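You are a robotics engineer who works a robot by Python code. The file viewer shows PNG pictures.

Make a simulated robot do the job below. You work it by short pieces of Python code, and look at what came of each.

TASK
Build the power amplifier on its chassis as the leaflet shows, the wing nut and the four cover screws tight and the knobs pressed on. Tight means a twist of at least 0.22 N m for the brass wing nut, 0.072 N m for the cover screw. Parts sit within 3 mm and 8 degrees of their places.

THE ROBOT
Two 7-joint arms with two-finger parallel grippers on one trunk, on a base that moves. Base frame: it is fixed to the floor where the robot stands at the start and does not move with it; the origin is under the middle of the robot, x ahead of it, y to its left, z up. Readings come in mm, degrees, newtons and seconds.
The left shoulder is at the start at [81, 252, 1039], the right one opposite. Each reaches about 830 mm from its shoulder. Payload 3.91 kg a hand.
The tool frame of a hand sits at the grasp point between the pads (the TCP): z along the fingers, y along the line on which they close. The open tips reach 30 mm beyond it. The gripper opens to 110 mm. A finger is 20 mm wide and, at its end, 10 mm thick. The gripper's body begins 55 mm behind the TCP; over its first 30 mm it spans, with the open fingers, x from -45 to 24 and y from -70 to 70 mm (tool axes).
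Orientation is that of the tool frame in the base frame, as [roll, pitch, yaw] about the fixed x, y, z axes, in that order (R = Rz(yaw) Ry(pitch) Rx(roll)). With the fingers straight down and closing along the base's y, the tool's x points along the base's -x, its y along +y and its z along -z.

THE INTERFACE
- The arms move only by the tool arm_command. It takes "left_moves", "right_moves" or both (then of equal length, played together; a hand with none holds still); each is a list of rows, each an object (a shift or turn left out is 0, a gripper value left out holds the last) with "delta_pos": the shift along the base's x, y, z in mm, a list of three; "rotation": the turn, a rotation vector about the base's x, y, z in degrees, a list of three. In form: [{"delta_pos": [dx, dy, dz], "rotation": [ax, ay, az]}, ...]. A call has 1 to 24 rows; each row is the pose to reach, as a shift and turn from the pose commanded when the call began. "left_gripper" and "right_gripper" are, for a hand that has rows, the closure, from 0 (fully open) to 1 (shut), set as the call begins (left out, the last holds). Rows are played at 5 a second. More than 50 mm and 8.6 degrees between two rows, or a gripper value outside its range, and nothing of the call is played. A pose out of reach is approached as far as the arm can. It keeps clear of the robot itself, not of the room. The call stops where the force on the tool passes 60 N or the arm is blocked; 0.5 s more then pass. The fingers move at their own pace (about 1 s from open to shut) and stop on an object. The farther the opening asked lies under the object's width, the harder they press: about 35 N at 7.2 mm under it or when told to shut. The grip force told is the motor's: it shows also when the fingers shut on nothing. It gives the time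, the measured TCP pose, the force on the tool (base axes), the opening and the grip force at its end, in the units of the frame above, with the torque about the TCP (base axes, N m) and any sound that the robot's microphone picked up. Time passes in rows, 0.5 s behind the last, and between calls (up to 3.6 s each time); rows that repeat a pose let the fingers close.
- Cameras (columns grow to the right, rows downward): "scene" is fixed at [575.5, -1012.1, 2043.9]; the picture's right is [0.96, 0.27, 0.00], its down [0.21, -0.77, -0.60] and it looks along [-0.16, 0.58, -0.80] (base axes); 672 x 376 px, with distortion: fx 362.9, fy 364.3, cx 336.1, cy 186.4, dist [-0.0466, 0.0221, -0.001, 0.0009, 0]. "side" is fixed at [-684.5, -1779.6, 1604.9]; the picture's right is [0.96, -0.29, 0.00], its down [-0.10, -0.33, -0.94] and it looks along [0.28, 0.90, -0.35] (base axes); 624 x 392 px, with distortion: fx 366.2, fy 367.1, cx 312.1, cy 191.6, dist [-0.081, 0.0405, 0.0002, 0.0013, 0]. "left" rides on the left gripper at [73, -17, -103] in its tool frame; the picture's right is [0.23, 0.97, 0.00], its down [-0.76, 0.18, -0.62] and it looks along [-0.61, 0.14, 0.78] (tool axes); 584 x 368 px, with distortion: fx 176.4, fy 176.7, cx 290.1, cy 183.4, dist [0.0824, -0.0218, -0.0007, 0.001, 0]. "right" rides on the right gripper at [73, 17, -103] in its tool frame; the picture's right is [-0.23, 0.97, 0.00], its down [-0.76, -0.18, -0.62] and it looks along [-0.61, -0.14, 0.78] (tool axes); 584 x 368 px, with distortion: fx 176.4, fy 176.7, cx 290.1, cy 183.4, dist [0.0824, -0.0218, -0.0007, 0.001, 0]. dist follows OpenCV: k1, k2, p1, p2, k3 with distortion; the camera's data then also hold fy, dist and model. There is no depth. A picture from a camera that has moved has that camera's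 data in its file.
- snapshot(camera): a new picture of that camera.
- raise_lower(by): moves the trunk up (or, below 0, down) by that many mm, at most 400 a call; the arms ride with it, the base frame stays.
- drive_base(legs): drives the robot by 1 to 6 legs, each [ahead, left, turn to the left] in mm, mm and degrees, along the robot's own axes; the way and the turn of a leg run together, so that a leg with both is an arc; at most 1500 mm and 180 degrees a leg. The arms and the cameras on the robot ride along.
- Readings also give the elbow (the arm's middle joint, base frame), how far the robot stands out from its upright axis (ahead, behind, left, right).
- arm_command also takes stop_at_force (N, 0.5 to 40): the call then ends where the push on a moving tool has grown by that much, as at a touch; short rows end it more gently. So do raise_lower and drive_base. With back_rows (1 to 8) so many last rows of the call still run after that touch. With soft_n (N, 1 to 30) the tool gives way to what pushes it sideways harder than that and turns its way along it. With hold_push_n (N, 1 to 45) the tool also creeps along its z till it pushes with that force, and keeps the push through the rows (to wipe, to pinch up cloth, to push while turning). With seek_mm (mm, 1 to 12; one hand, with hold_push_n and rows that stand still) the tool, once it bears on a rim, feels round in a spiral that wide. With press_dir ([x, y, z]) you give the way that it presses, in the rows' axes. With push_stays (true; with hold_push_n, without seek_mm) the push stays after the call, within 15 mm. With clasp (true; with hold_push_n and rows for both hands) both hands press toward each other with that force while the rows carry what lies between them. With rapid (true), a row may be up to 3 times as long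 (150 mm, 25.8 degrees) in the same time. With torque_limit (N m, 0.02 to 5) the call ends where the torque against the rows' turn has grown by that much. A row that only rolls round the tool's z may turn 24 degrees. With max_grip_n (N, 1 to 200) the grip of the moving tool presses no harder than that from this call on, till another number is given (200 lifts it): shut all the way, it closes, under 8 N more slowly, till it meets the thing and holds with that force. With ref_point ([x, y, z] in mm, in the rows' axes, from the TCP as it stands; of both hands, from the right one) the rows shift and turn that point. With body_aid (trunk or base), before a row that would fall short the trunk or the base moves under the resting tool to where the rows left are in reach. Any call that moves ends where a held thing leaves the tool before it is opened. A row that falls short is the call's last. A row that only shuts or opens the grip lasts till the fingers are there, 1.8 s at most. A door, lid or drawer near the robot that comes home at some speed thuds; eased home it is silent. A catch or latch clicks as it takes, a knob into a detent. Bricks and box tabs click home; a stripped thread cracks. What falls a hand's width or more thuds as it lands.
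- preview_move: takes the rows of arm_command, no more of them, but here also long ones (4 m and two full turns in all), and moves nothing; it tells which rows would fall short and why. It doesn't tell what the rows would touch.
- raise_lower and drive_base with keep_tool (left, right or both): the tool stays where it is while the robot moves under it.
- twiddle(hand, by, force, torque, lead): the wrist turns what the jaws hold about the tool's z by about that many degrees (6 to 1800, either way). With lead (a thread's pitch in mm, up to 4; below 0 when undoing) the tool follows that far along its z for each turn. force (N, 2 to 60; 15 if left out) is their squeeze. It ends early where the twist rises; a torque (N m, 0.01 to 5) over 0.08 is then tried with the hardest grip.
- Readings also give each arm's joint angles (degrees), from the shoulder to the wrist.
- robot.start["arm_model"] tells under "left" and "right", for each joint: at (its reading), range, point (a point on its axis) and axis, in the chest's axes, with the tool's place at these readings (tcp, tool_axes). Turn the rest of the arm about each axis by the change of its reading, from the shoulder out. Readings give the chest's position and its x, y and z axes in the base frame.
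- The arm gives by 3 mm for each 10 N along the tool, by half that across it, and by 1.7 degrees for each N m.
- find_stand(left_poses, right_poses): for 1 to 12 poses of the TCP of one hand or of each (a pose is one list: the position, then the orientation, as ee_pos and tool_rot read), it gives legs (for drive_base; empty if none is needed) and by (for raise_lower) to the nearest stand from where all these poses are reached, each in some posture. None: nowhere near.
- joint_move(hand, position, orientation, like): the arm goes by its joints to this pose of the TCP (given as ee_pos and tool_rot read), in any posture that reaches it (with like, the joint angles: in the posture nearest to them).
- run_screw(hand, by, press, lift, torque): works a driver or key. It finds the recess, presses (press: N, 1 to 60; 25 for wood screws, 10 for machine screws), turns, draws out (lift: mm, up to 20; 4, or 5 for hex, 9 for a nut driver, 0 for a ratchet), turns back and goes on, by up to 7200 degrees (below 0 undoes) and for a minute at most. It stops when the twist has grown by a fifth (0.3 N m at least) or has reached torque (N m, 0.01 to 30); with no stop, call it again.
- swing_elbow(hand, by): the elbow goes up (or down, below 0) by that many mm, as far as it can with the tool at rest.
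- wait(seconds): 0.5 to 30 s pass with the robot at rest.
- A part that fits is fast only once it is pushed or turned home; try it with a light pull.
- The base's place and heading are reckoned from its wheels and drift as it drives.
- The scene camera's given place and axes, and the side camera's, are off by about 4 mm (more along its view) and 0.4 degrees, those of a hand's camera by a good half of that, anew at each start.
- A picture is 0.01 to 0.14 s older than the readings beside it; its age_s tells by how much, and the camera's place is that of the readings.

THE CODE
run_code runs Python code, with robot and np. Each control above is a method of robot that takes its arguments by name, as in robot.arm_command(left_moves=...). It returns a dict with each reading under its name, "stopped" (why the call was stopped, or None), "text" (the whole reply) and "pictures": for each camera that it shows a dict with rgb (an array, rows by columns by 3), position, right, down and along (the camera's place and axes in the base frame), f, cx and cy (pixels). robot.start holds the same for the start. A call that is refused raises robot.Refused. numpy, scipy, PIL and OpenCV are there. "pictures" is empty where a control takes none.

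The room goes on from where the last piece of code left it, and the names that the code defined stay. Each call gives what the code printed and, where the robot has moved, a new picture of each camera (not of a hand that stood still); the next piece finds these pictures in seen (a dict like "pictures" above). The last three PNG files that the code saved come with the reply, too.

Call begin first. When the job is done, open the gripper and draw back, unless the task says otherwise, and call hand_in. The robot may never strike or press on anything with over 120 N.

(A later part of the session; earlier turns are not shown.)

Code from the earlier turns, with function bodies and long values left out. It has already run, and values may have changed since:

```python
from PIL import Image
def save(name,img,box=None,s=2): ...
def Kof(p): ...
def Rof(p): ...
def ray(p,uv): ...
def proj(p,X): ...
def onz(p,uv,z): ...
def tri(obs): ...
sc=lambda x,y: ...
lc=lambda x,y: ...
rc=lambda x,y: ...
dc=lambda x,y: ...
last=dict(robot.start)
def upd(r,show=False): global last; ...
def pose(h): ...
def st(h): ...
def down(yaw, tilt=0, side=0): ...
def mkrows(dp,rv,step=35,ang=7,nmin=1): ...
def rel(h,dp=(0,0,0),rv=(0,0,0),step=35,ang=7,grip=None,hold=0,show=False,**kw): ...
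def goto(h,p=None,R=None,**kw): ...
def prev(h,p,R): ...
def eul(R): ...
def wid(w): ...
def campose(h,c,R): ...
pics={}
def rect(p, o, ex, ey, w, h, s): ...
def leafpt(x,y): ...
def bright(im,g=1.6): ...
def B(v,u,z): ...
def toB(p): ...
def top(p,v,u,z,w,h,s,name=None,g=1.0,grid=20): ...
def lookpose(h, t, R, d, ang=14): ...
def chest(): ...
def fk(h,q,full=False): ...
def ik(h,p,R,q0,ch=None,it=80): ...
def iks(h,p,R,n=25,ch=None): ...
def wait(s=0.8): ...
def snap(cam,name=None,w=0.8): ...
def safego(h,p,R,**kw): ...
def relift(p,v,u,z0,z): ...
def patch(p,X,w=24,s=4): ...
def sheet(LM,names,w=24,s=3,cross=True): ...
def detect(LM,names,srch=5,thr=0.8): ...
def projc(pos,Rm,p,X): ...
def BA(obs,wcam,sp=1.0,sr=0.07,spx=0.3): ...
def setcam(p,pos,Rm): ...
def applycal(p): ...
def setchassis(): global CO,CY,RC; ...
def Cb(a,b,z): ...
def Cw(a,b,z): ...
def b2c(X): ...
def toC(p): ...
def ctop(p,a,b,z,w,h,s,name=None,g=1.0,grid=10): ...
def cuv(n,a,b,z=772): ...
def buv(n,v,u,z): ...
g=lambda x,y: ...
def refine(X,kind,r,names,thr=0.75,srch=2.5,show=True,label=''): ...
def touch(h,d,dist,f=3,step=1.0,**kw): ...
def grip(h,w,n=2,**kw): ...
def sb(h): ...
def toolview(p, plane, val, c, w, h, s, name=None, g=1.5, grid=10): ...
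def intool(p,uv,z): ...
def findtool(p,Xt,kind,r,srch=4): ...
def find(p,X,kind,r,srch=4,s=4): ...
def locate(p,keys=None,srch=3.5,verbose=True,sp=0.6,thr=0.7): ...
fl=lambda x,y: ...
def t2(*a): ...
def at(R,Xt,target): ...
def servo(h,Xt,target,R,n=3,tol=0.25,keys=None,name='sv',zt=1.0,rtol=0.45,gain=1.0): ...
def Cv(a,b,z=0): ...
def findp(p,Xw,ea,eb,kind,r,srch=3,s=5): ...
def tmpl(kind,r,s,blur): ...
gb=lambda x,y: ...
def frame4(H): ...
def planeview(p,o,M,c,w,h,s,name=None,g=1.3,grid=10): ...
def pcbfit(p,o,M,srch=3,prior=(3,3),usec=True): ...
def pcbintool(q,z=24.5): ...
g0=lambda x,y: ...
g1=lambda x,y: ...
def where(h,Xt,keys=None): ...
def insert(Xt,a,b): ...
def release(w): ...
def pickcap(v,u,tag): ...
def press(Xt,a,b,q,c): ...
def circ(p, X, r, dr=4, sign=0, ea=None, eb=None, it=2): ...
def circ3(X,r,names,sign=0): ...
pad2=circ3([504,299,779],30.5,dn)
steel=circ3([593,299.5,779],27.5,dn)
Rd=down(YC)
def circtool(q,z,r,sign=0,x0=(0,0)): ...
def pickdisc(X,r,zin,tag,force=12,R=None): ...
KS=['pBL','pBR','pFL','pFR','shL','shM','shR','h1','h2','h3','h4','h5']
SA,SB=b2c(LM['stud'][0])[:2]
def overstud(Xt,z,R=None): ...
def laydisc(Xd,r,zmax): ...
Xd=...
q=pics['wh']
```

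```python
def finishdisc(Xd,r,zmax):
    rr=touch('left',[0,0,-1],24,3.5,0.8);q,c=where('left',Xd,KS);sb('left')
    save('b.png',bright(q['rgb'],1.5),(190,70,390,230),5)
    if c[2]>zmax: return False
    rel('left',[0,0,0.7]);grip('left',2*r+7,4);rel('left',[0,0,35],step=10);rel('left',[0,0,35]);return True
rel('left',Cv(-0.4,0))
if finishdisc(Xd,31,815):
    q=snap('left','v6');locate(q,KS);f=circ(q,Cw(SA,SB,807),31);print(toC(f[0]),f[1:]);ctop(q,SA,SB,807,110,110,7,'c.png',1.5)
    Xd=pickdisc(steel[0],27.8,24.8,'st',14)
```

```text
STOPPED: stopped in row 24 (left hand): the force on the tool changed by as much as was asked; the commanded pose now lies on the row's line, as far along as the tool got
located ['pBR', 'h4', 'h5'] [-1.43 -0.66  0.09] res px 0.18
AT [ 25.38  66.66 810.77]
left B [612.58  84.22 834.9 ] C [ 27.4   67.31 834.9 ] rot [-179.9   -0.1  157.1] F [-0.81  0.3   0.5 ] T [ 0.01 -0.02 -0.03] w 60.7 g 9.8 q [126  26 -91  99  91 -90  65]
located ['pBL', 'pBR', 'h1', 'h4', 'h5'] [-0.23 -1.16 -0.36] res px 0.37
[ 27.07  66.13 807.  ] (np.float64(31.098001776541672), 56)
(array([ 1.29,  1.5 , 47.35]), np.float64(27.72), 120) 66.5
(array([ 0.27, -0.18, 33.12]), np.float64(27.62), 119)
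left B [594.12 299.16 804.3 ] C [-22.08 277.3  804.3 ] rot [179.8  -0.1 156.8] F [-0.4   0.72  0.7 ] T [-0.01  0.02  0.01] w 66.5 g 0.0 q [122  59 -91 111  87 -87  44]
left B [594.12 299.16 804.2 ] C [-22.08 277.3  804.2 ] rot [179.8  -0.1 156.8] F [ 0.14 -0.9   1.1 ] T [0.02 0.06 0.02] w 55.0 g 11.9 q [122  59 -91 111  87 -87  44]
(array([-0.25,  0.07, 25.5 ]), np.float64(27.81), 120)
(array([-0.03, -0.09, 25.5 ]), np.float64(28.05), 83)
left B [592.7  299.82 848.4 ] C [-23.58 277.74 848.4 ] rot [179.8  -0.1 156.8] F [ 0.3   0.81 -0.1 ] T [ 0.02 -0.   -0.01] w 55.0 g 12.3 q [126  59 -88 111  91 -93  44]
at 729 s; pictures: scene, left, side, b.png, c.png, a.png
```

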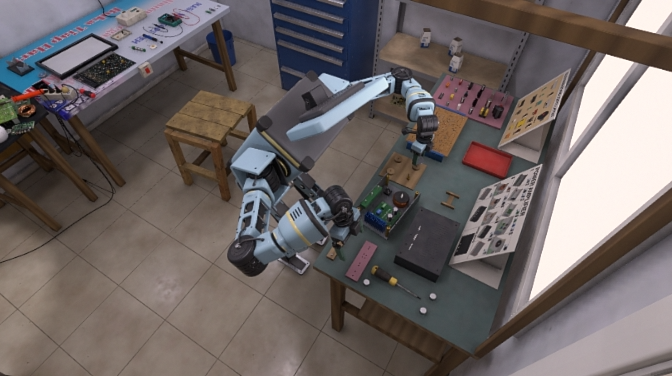

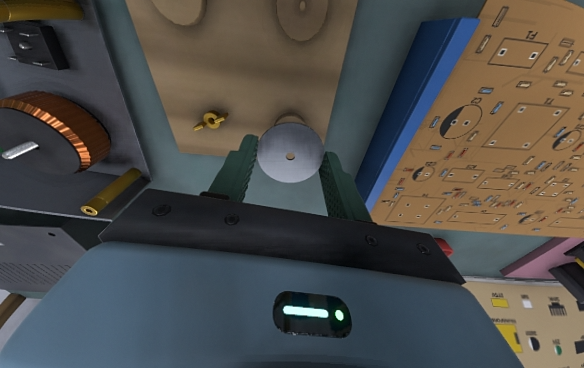

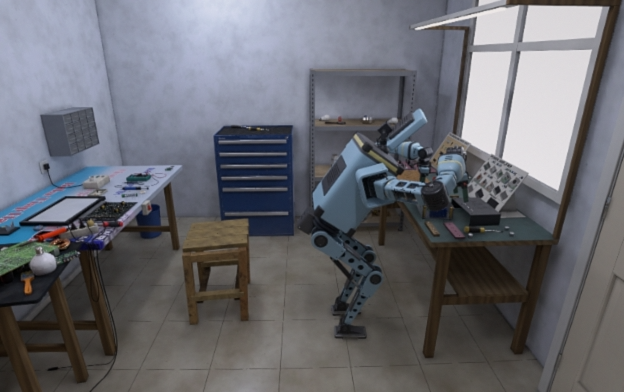

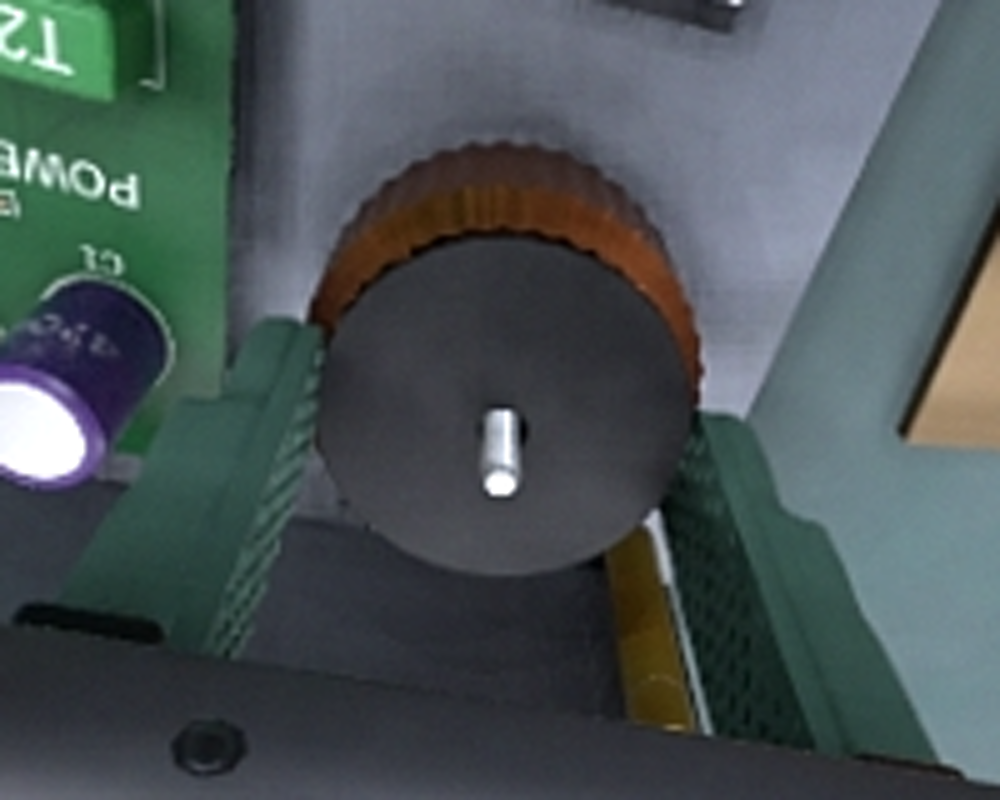

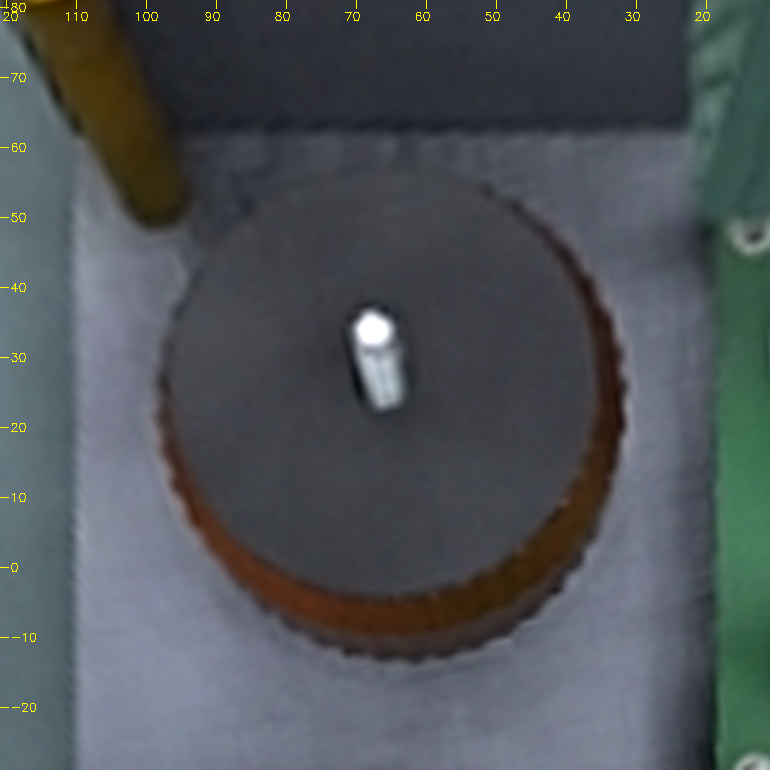

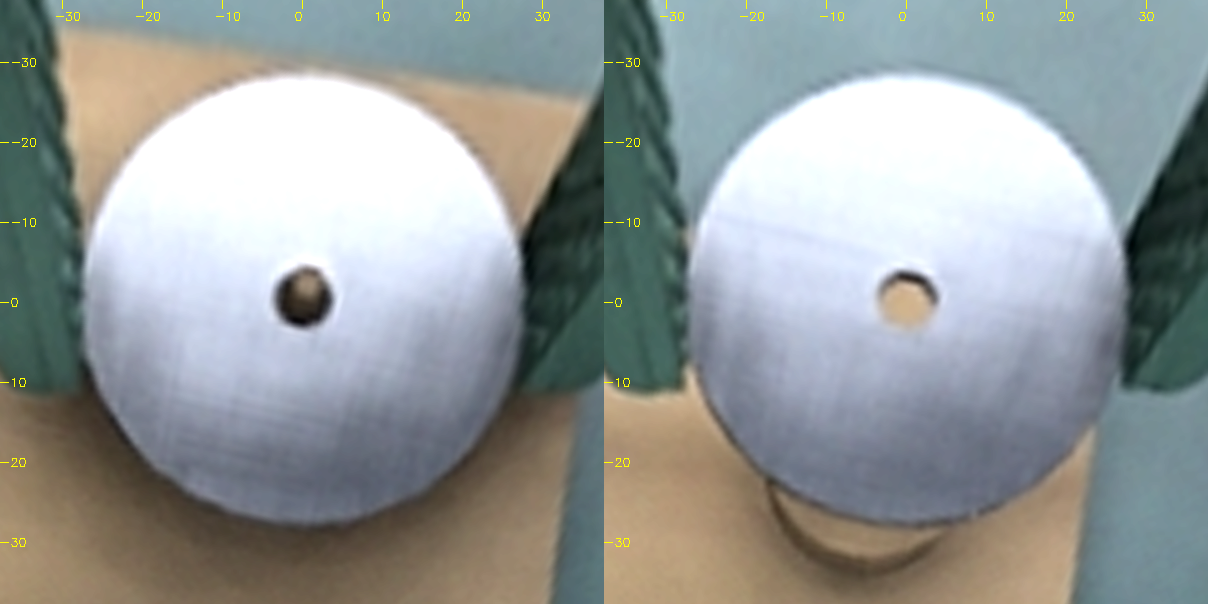

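```python
Xd=[-0.25,0.05,25.5]
q=overstud(Xd,832.5)
rr=touch('left',[0,0,-1],10,3.5,0.8);q,c=where('left',Xd,KS);toolview(q,'z',25.5,(0,0),70,70,10,'a.png',1.2,5)
if c[2]<825:
    rel('left',Cv(SA-c[0],SB-c[1],0)*0.7)
    if finishdisc(Xd,27.8,816):
        q=snap('left','v7');locate(q,KS);f=circ(q,Cw(SA,SB,808.5),27.8);print(toC(f[0]),f[1:]);ctop(q,SA,SB,808.5,110,110,7,'c.png',1.3)
```

```text
located ['pBL', 'pBR', 'h1', 'h4', 'h5'] [-0.99 -1.12  0.94] res px 0.34
 err C [  1.17   1.98 -20.75] rot [-0.18  0.02 -0.1 ]
located ['pBL', 'pBR'] [-0.48 -1.54  1.16] res px 0.08
 err C [-0.42  0.46  0.34] rot [-0.19  0.03 -0.09]
located ['pBL', 'pBR', 'h4', 'h5'] [-1.08 -0.84 -0.06] res px 0.27
 err C [-0.56  0.4  -2.86] rot [-0.19  0.02 -0.13]
located ['pBL', 'pBR', 'h4', 'h5'] [-0.63 -1.1  -0.2 ] res px 0.3
 err C [-0.51  0.38 -0.73] rot [-0.19  0.04 -0.14]
located ['pBL', 'pBR', 'h4', 'h5'] [-0.27 -1.4   0.32] res px 0.3
 err C [-0.03 -0.32  0.53] rot [-0.18  0.05 -0.15]
located ['pBL', 'pBR', 'h4', 'h5'] [-0.63 -0.73  0.1 ] res px 0.32
AT [ 25.95  65.87 822.46]
STOPPED: stopped in row 17 (left hand): the force on the tool changed by as much as was asked; the commanded pose now lies on the row's line, as far along as the tool got
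located ['pBR', 'h4', 'h5'] [-0.93 -0.58  0.5 ] res px 0.3
AT [ 25.61  65.8  812.07]
left B [611.22  83.85 837.2 ] C [ 26.12  66.76 837.2 ] rot [179.8  -0.1 156.8] F [ 0.12 -0.07  0.3 ] T [-0.03  0.03  0.05] w 55.0 g 12.4 q [124  26 -89  99  89 -91  66]
located ['pBL', 'pBR', 'h1', 'h4', 'h5'] [ 0.41 -1.37 -0.35] res px 0.32
[ 26.82  65.37 808.5 ] (np.float64(28.13780184848119), 119)
at 751 s; pictures: scene, left, side, a.png, b.png, c.png
```

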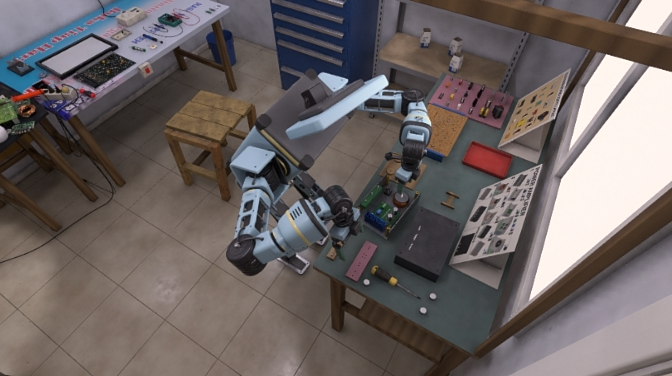

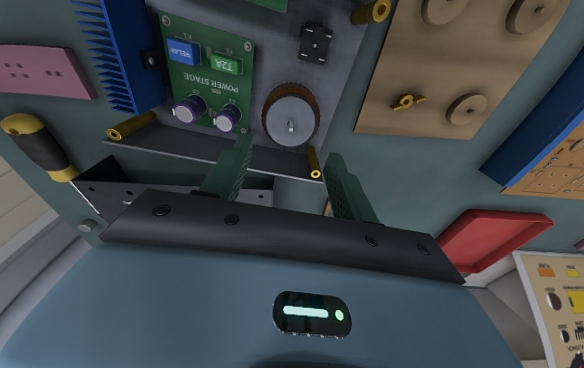

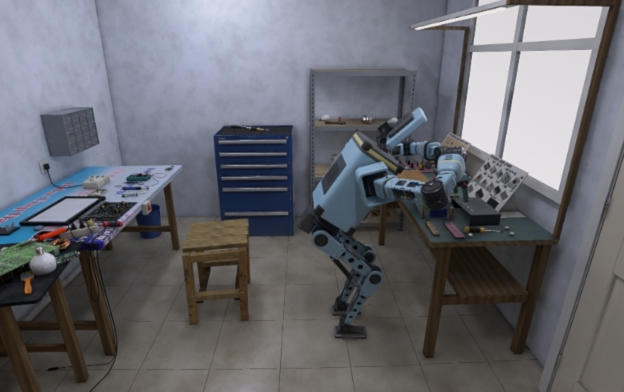

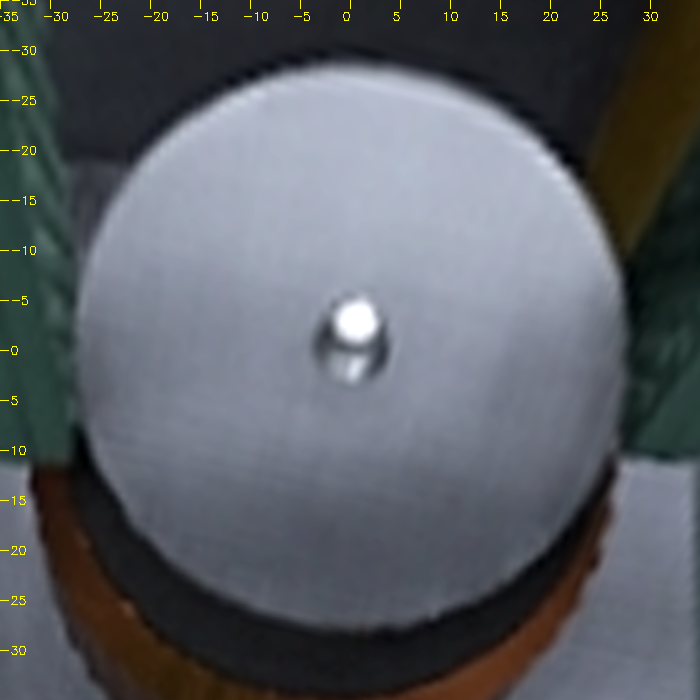

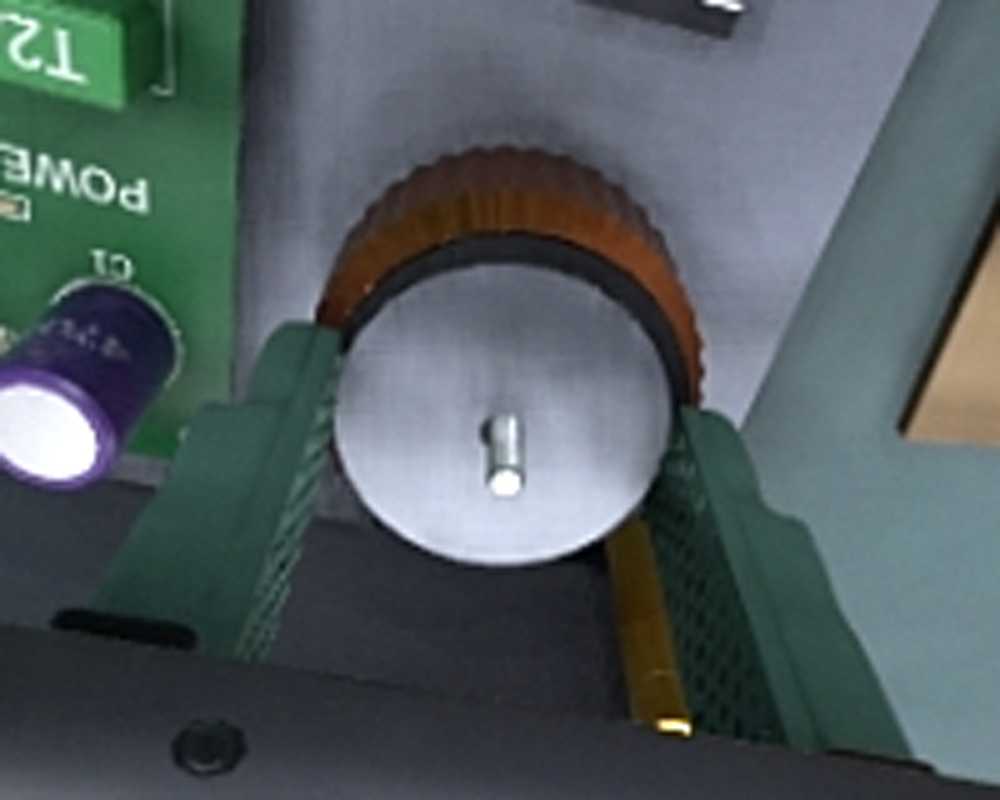

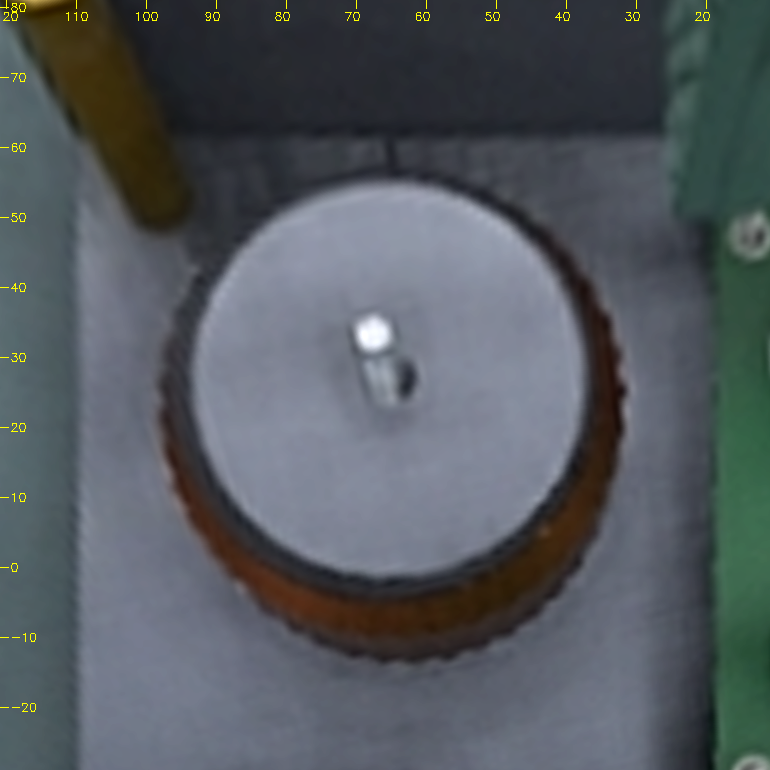

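```python
goto('left',B(590,222,900),down(7.3),grip=wid(70));goto('left',B(588.3,222,822),down(7.3),step=20);q=snap('left','nu0');sb('left')
z=toB(q['pt'])[2];print(toB(q['pt']))
Image.fromarray(np.hstack([toolview(q,'z',z-774,(0,0),50,50,14,None,1.2,5),toolview(q,'x',1.5,(0,z-775),50,50,14,None,1.2,5)])).save('a.png')
goto('left',B(588.3,222,826),down(-82.7));q=snap('left','nu1');z=toB(q['pt'])[2];print(toB(q['pt']))
toolview(q,'z',z-774,(0,0),50,60,14,'b.png',1.2,5)
nut=refine([588.3,222,774],'dark',2.6,['di0','di1','di3','nu0','nu1','v5','v6','v7'],0.6,label='nut')
```

```text
left B [587.89 221.92 823.2 ] C [-17.02 199.97 823.2 ] rot [-180.     0.1 -172.8] F [ 0.66 -0.55 -0.4 ] T [-0.01  0.01  0.02] w 69.6 g 0.0 q [119  49 -87 112  87 -90  86]
[587.8  222.16 823.15]
[588.17 223.05 825.54]
nut 6 B [588.14 221.97 774.68] C [-16.78 200.05 774.68] rms 0.34
at 758 s; pictures: scene, left, side, a.png, b.png
```

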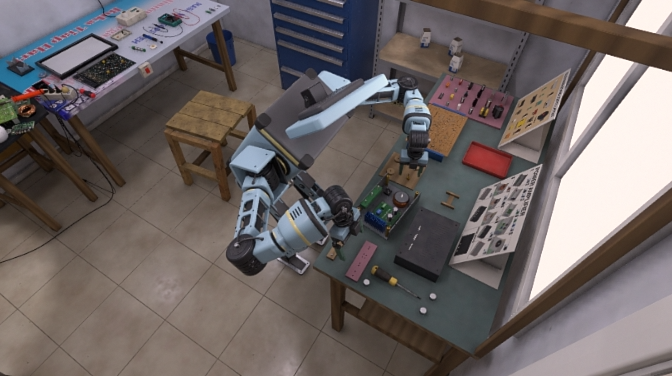

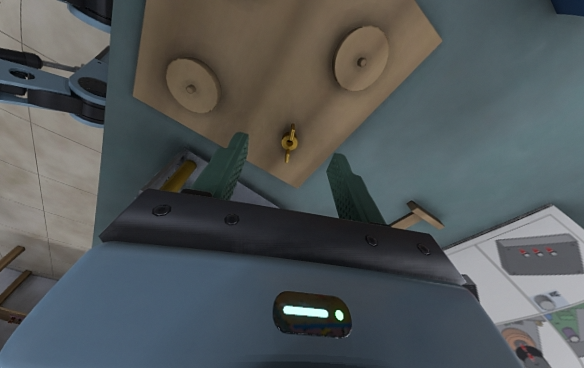

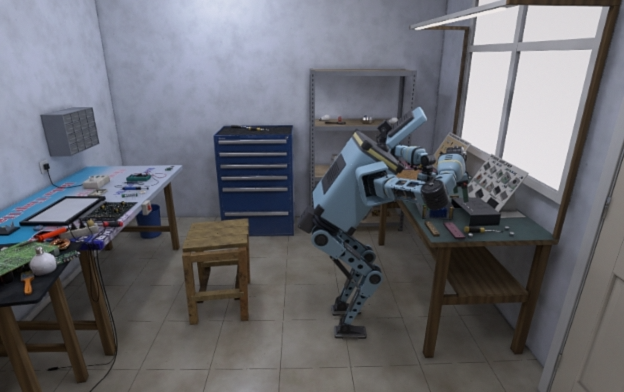

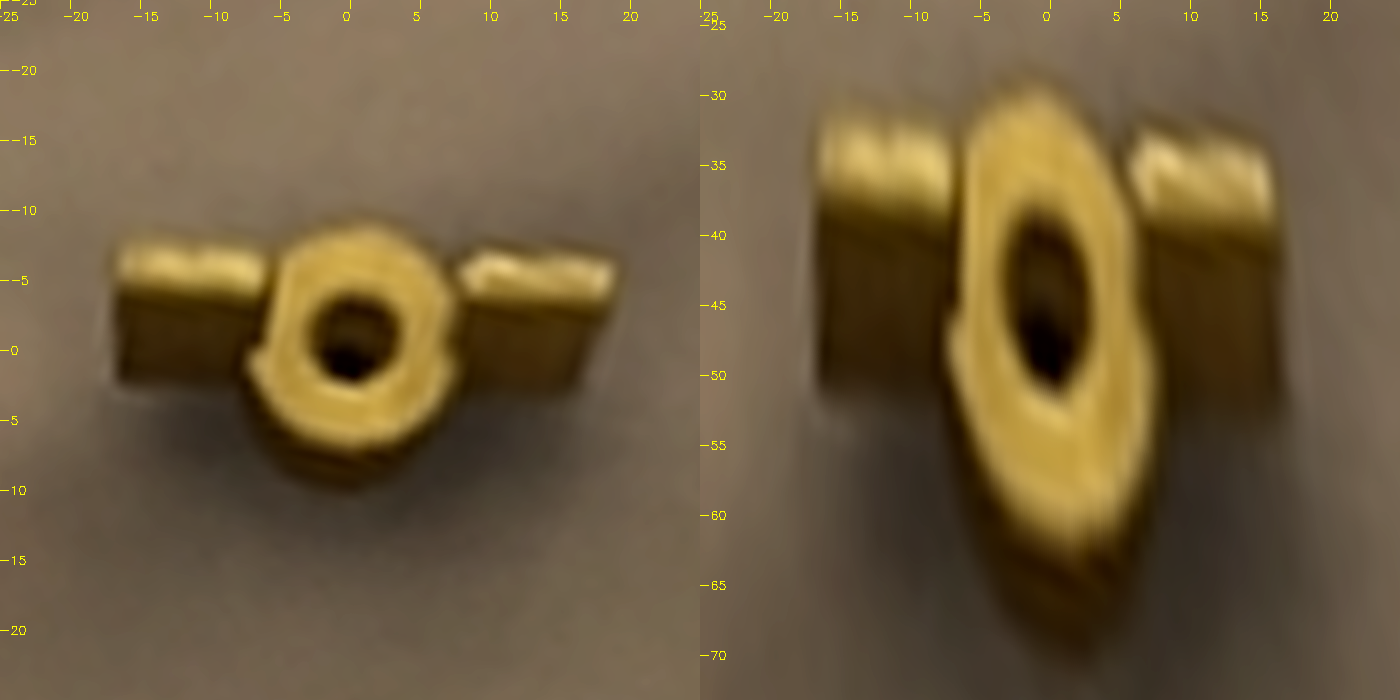

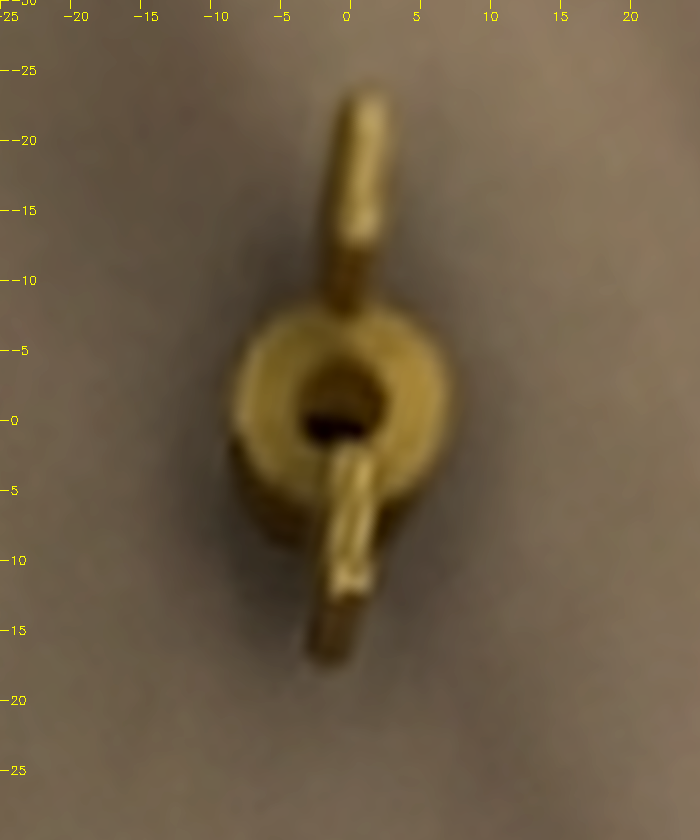

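```python
Rn=down(7.3)
goto('left',B(588.1,222,818),Rn,grip=wid(45),hold=2);q=snap('left','nu2');z=toB(q['pt'])[2]-776;f=findtool(q,[0,0,z],'post',7.5);print(f,findtool(q,[0,0,z],'dark',3.1))
rel('left',q['Rt'].apply([f[0][0],f[0][1],0])+[0,0,807-toB(q['pt'])[2]],step=4)
q=snap('left','nu3');z=toB(q['pt'])[2]-776;f=findtool(q,[0,0,z],'dark',3.1);print(f)
r=rel('left',q['Rt'].apply([f[0][0],f[0][1],0])+[0,0,800.5-toB(q['pt'])[2]],step=1,stop_at_force=3.5);sb('left')
grip('left',0,3,max_grip_n=20);qa=snap('left','nu4');z=toB(qa['pt'])[2]-776;sb('left');print(findtool(qa,[0,0,z],'dark',3.1))
rel('left',[0,0,30],step=5);q=snap('left','nu5');f=findtool(q,[0,0,z],'dark',3.1);print(f);sb('left')
Image.fromarray(np.hstack([toolview(x_,'z',z,(0,0),44,36,16,None,1.3,5) for x_ in(qa,q)])).save('a.png')
```

```text
(array([ 1.55,  1.35, 41.69]), 0.8686418533325195) (array([ 1.59,  1.28, 41.69]), 0.9743103981018066)
(array([-0.86, -0.04, 31.28]), 0.9559963941574097)
left B [588.11 222.29 801.4 ] C [-16.86 200.36 801.4 ] rot [ 179.9   -0.2 -172.9] F [-0.05  0.19 -0.2 ] T [-0.03 -0.02  0.01] w 45.9 g 0.0 q [117  49 -88 112  85 -88  85]
left B [588.08 222.38 801.2 ] C [-16.9  200.46 801.2 ] rot [ 179.9   -0.2 -172.9] F [0.2  1.19 0.1 ] T [ 0.01 -0.03 -0.01] w 33.1 g 20.4 q [117  49 -88 112  85 -88  85]
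(array([ 0.09,  0.11, 24.91]), 0.733587384223938)
(array([-0.36,  0.18, 24.91]), 0.8277379274368286)
left B [587.84 222.53 830.  ] C [-17.16 200.56 830.  ] rot [ 179.9   -0.2 -172.9] F [-0.12  0.07 -0.4 ] T [ 0.03 -0.02 -0.02] w 33.1 g 20.8 q [121  49 -88 112  88 -91  85]
at 770 s; pictures: scene, left, side, a.png
```

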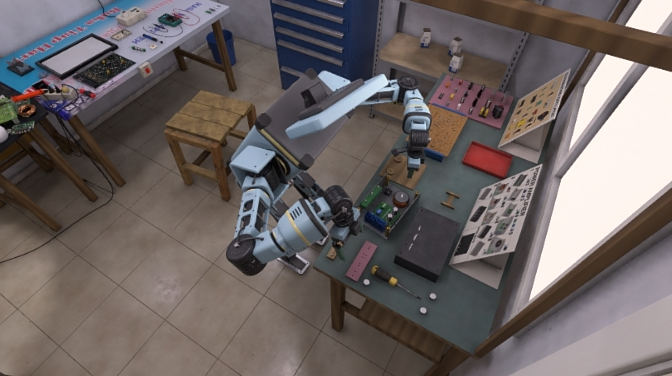

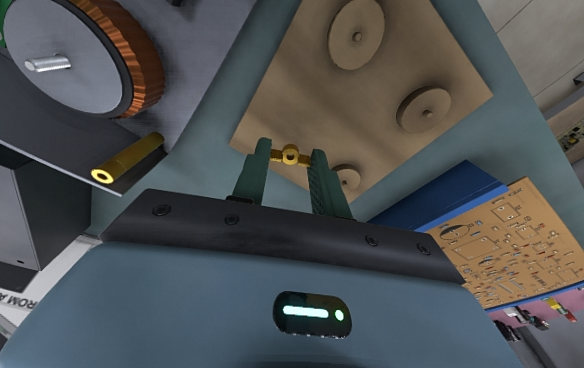

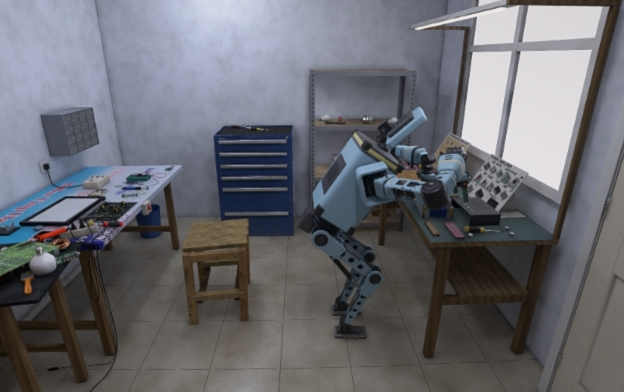

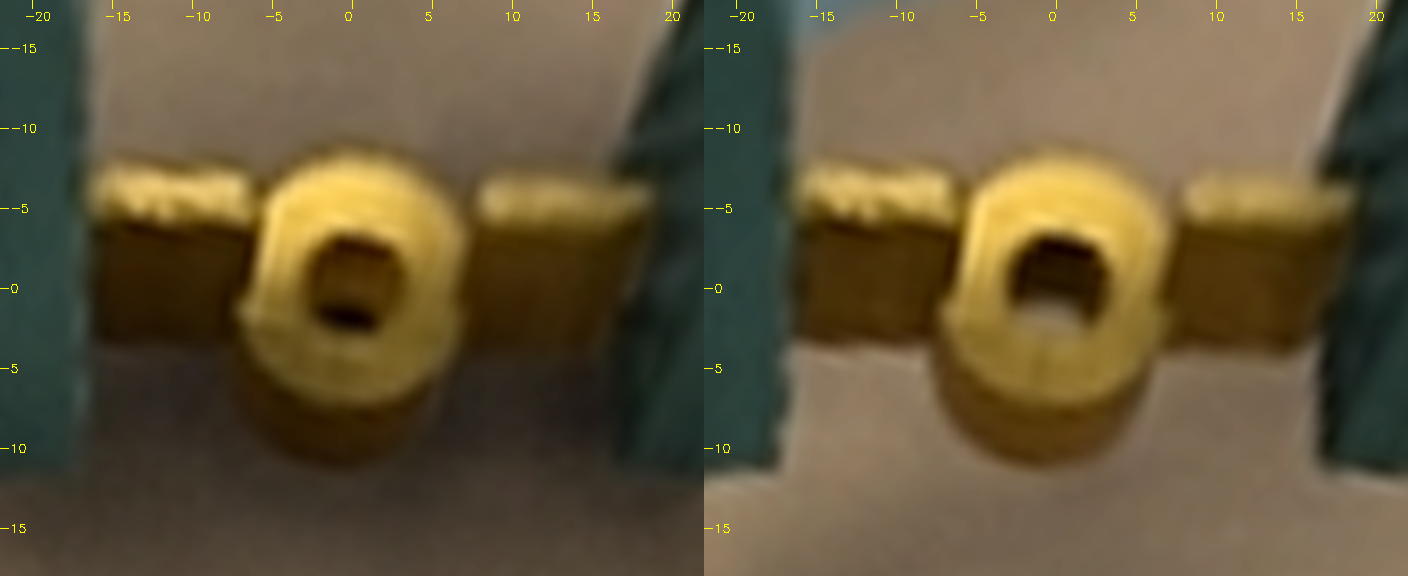

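```python
Xn=[-0.3,0.15,32.6];Rn0=down(60)
q=overstud(Xn,830,Rn0);sb('left')
r=touch('left',[0,0,-1],8,3.5,0.5);q,c=where('left',Xn,KS);sb('left')
save('a.png',bright(q['rgb'],1.3),(230,100,350,200),9)
```

```text
located ['pFL', 'shL', 'shM', 'h1'] [-0.5  -1.12  0.79] res px 0.44
 err C [ -2.79   2.66 -20.46] rot [0.28 0.25 0.1 ]
located ['pFL', 'shL', 'shM', 'h1', 'stud'] [ 0.26 -1.76  0.32] res px 0.5
 err C [ 0.51 -0.24 -0.08] rot [0.24 0.33 0.16]
located ['pFL', 'shL', 'h1'] [ 0.01 -2.07 -0.14] res px 0.53
 err C [ 0.53 -0.18 -2.93] rot [0.25 0.28 0.07]
located ['pFL', 'shL', 'h1'] [ 0.61 -1.48  0.38] res px 0.59
 err C [ 0.54 -0.24 -0.83] rot [0.2  0.33 0.12]
located ['pFL', 'shL', 'h1'] [ 0.09 -2.25 -0.51] res px 0.52
 err C [-0.12  0.53  0.19] rot [0.21 0.27 0.09]
located ['pFL', 'h1'] [ 0.99 -2.14 -0.28] res px 0.08
 err C [-0.25 -0.74  0.18] rot [0.19 0.3  0.07]
left B [610.19  86.16 862.7 ] C [ 24.76  68.89 862.7 ] rot [-179.7   -0.1 -120. ] F [ 0.13 -0.48 -0.8 ] T [ 0.01  0.01 -0.01] w 33.1 g 21.0 q [126  26 -89 100  92 -91 149]
located ['pFL', 'h1'] [ 0.79 -1.69 -0.17] res px 0.08
AT [ 26.19  66.12 821.65]
left B [610.53  84.91 854.3 ] C [ 25.28  67.7  854.3 ] rot [-179.7   -0.1 -120. ] F [ 0.28 -0.65 -0.6 ] T [-0.02 -0.01  0.03] w 33.1 g 21.1 q [125  26 -89 100  91 -91 149]
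at 785 s; pictures: scene, left, side, a.png
```

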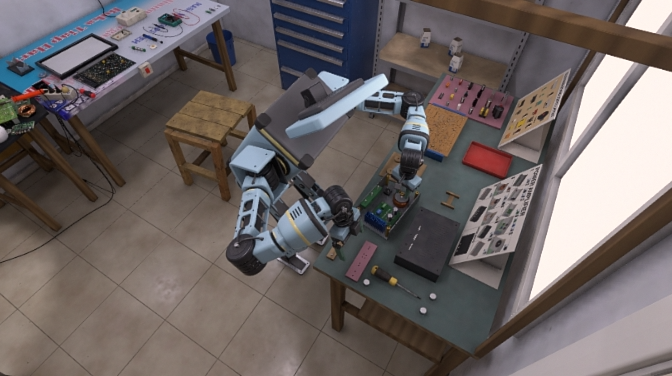

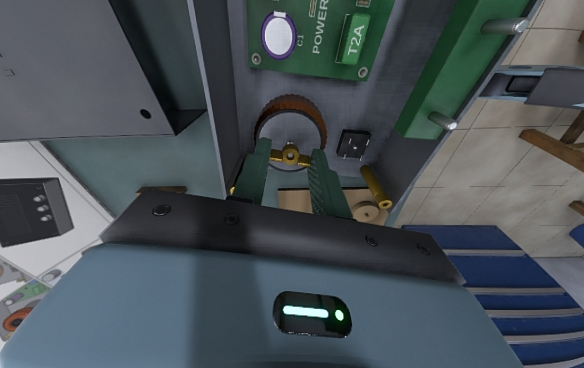

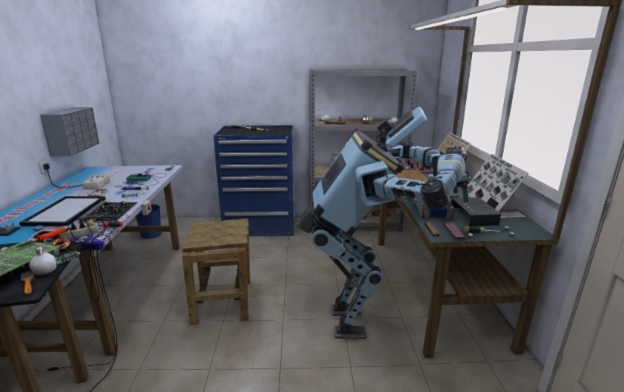

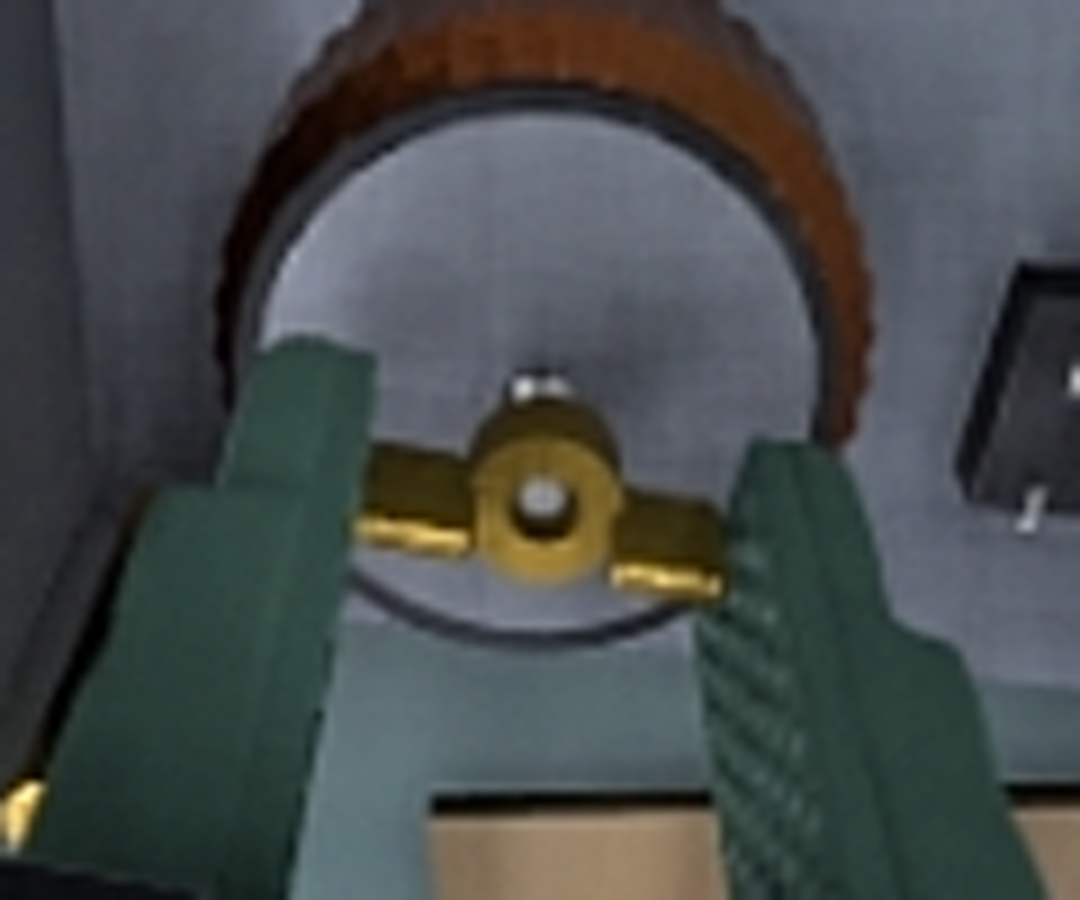

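```python
r=touch('left',[0,0,-1],14,3.5,0.5);q,c=where('left',Xn,KS);sb('left')
save('a.png',bright(q['rgb'],1.3),(230,100,350,200),9)
```

```text
STOPPED: stopped in row 18 (left hand): the force on the tool changed by as much as was asked; the commanded pose now lies on the row's line, as far along as the tool got
located ['pFL', 'h1'] [ 0.37 -1.32 -0.1 ] res px 0.04
AT [ 26.28  65.73 815.3 ]
left B [610.43  83.74 848.  ] C [ 25.34  66.53 848.  ] rot [-179.8    0.  -119.6] F [ 2.1  -2.44  0.3 ] T [-0.06 -0.01 -0.06] w 33.1 g 20.6 q [125  26 -90 100  91 -91 149]
at 789 s; pictures: scene, left, side, a.png
```

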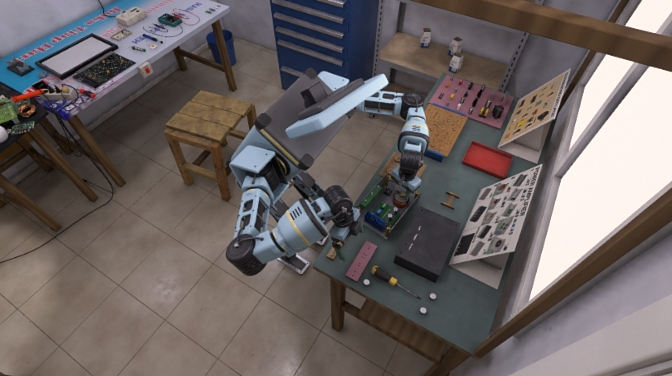

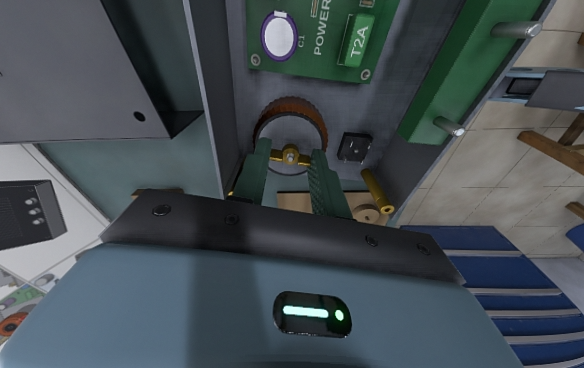

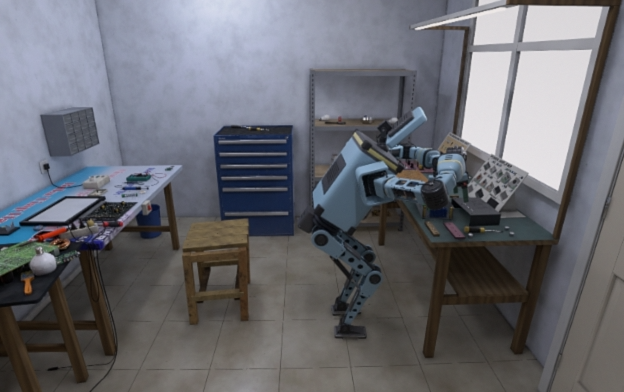

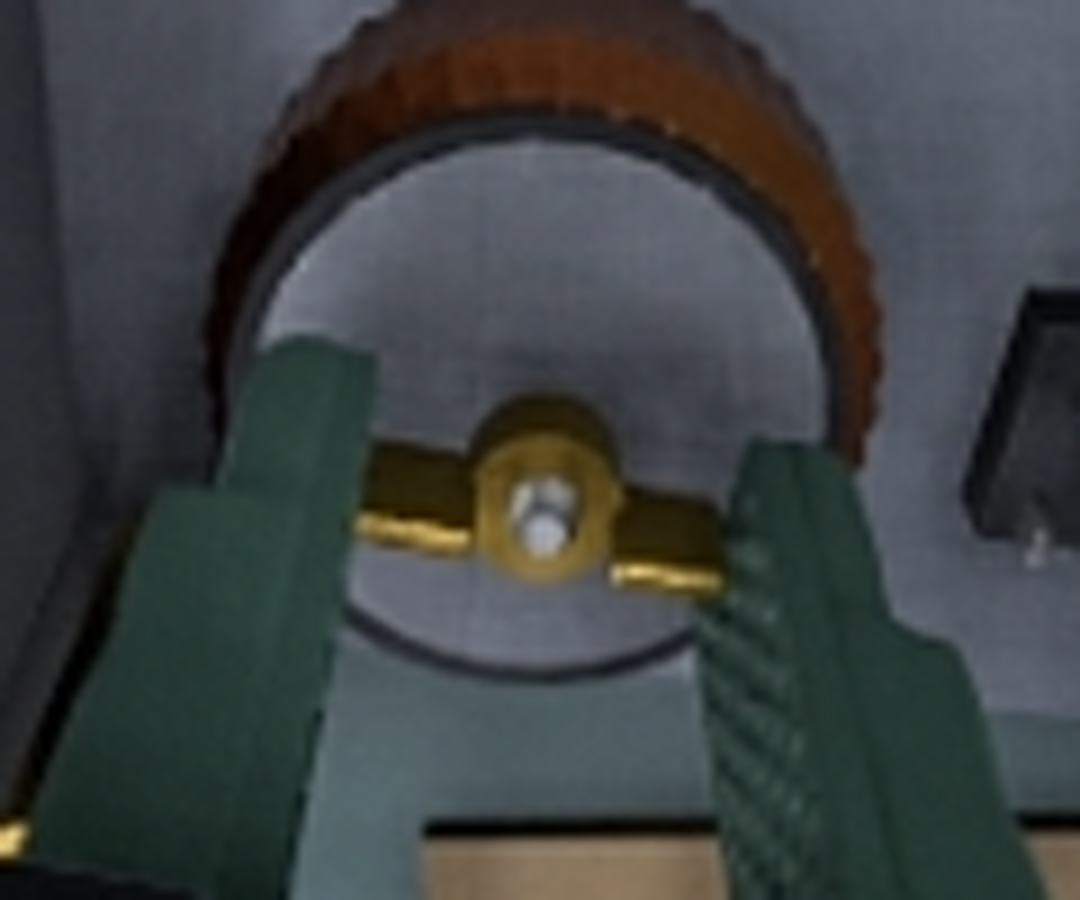

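```python
def relieve(h,k=0.15,n=3,thr=1.0):
    for i in range(n):
        wait(1.0);F=np.array(last[h+'_contact_force'],float);F[2]=0
        if np.linalg.norm(F)<thr: break
        rel(h,F*k*(1+0.5*i))
    wait(1.0)
relieve('left');sb('left')
r=touch('left',[0,0,-1],5,5,0.4);q,c=where('left',Xn,KS);sb('left')
```

```text
left B [610.45  83.65 848.  ] C [ 25.38  66.44 848.  ] rot [-179.9    0.  -119.6] F [-0.02 -0.32 -0.9 ] T [ 0.03 -0.02 -0.02] w 33.1 g 20.7 q [125  26 -90 100  91 -91 149]
STOPPED: stopped in row 9 (left hand): the force on the tool changed by as much as was asked; the commanded pose now lies on the row's line, as far along as the tool got
located ['pFL', 'h1'] [ 0.4  -1.27 -0.13] res px 0.03
AT [ 26.29  65.77 815.27]
left B [610.45  83.65 848.  ] C [ 25.38  66.44 848.  ] rot [-179.9    0.1 -119.6] F [0.68 0.18 0.5 ] T [-0.04 -0.04 -0.01] w 33.1 g 20.3 q [125  26 -89 100  91 -91 149]
at 796 s; pictures: scene, side
```

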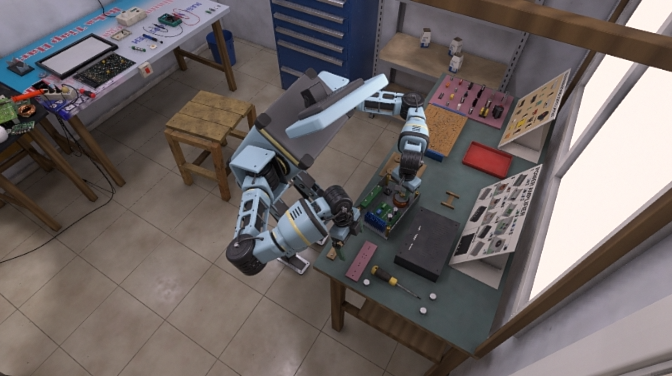

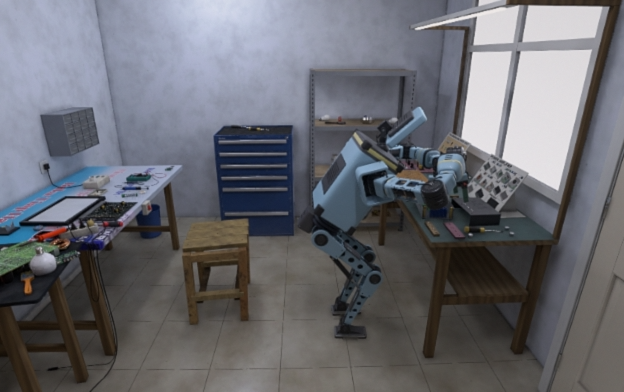

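```python
def turn(h,deg,ref=None,stepdeg=7.5,dz=0,**kw):
    n=int(np.ceil(abs(deg)/stepdeg));ax=pose(h)[1].apply([0,0,1]) if kw.pop('toolaxis',False) else np.array([0,0,-1.])
    rows=[dict(delta_pos=[0,0,dz*(i+1)/n],rotation=(ax*deg*(i+1)/n).tolist()) for i in range(n)]
    if ref is not None: kw['ref_point']=list(map(float,ref))
    return upd(robot.arm_command(**{h+'_moves':rows},**kw))
r=turn('left',90,pose('left')[1].apply([-0.3,0.15,0]),hold_push_n=4,torque_limit=0.2);sb('left')
q,c=where('left',Xn,KS);print(findtool(q,[0,0,24.9],'post',7.5))
if not r['stopped']:
    r=turn('left',90,pose('left')[1].apply([-0.3,0.15,0]),hold_push_n=4,torque_limit=0.2);sb('left')
    q,c=where('left',Xn,KS)
save('a.png',bright(q['rgb'],1.3),(230,100,350,200),9)
```

```text
left B [610.57  83.58 847.7 ] C [ 25.52  66.39 847.7 ] rot [-179.8    0.1  150.2] F [ 0.79 -1.03  4.1 ] T [0.09 0.05 0.05] w 33.1 g 20.1 q [122  26 -86 100  89 -93  59]
located ['pBR', 'h5'] [-0.51 -0.3   0.34] res px 0.19
AT [ 25.39  66.22 815.24]
(array([-0.3,  0.2, 24.9]), 0.800149142742157)
left B [610.48  83.55 847.5 ] C [ 25.42  66.35 847.5 ] rot [-180.     0.2   60.4] F [ 1.04 -2.72  4.4 ] T [0.05 0.05 0.03] w 33.1 g 20.3 q [121  26 -84  99  88 -94 -31]
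located ['pBL', 'pFL', 'h1'] [ 0.23 -0.42 -0.57] res px 0.31
AT [ 25.87  65.85 814.71]
at 803 s; pictures: scene, left, side, a.png
```

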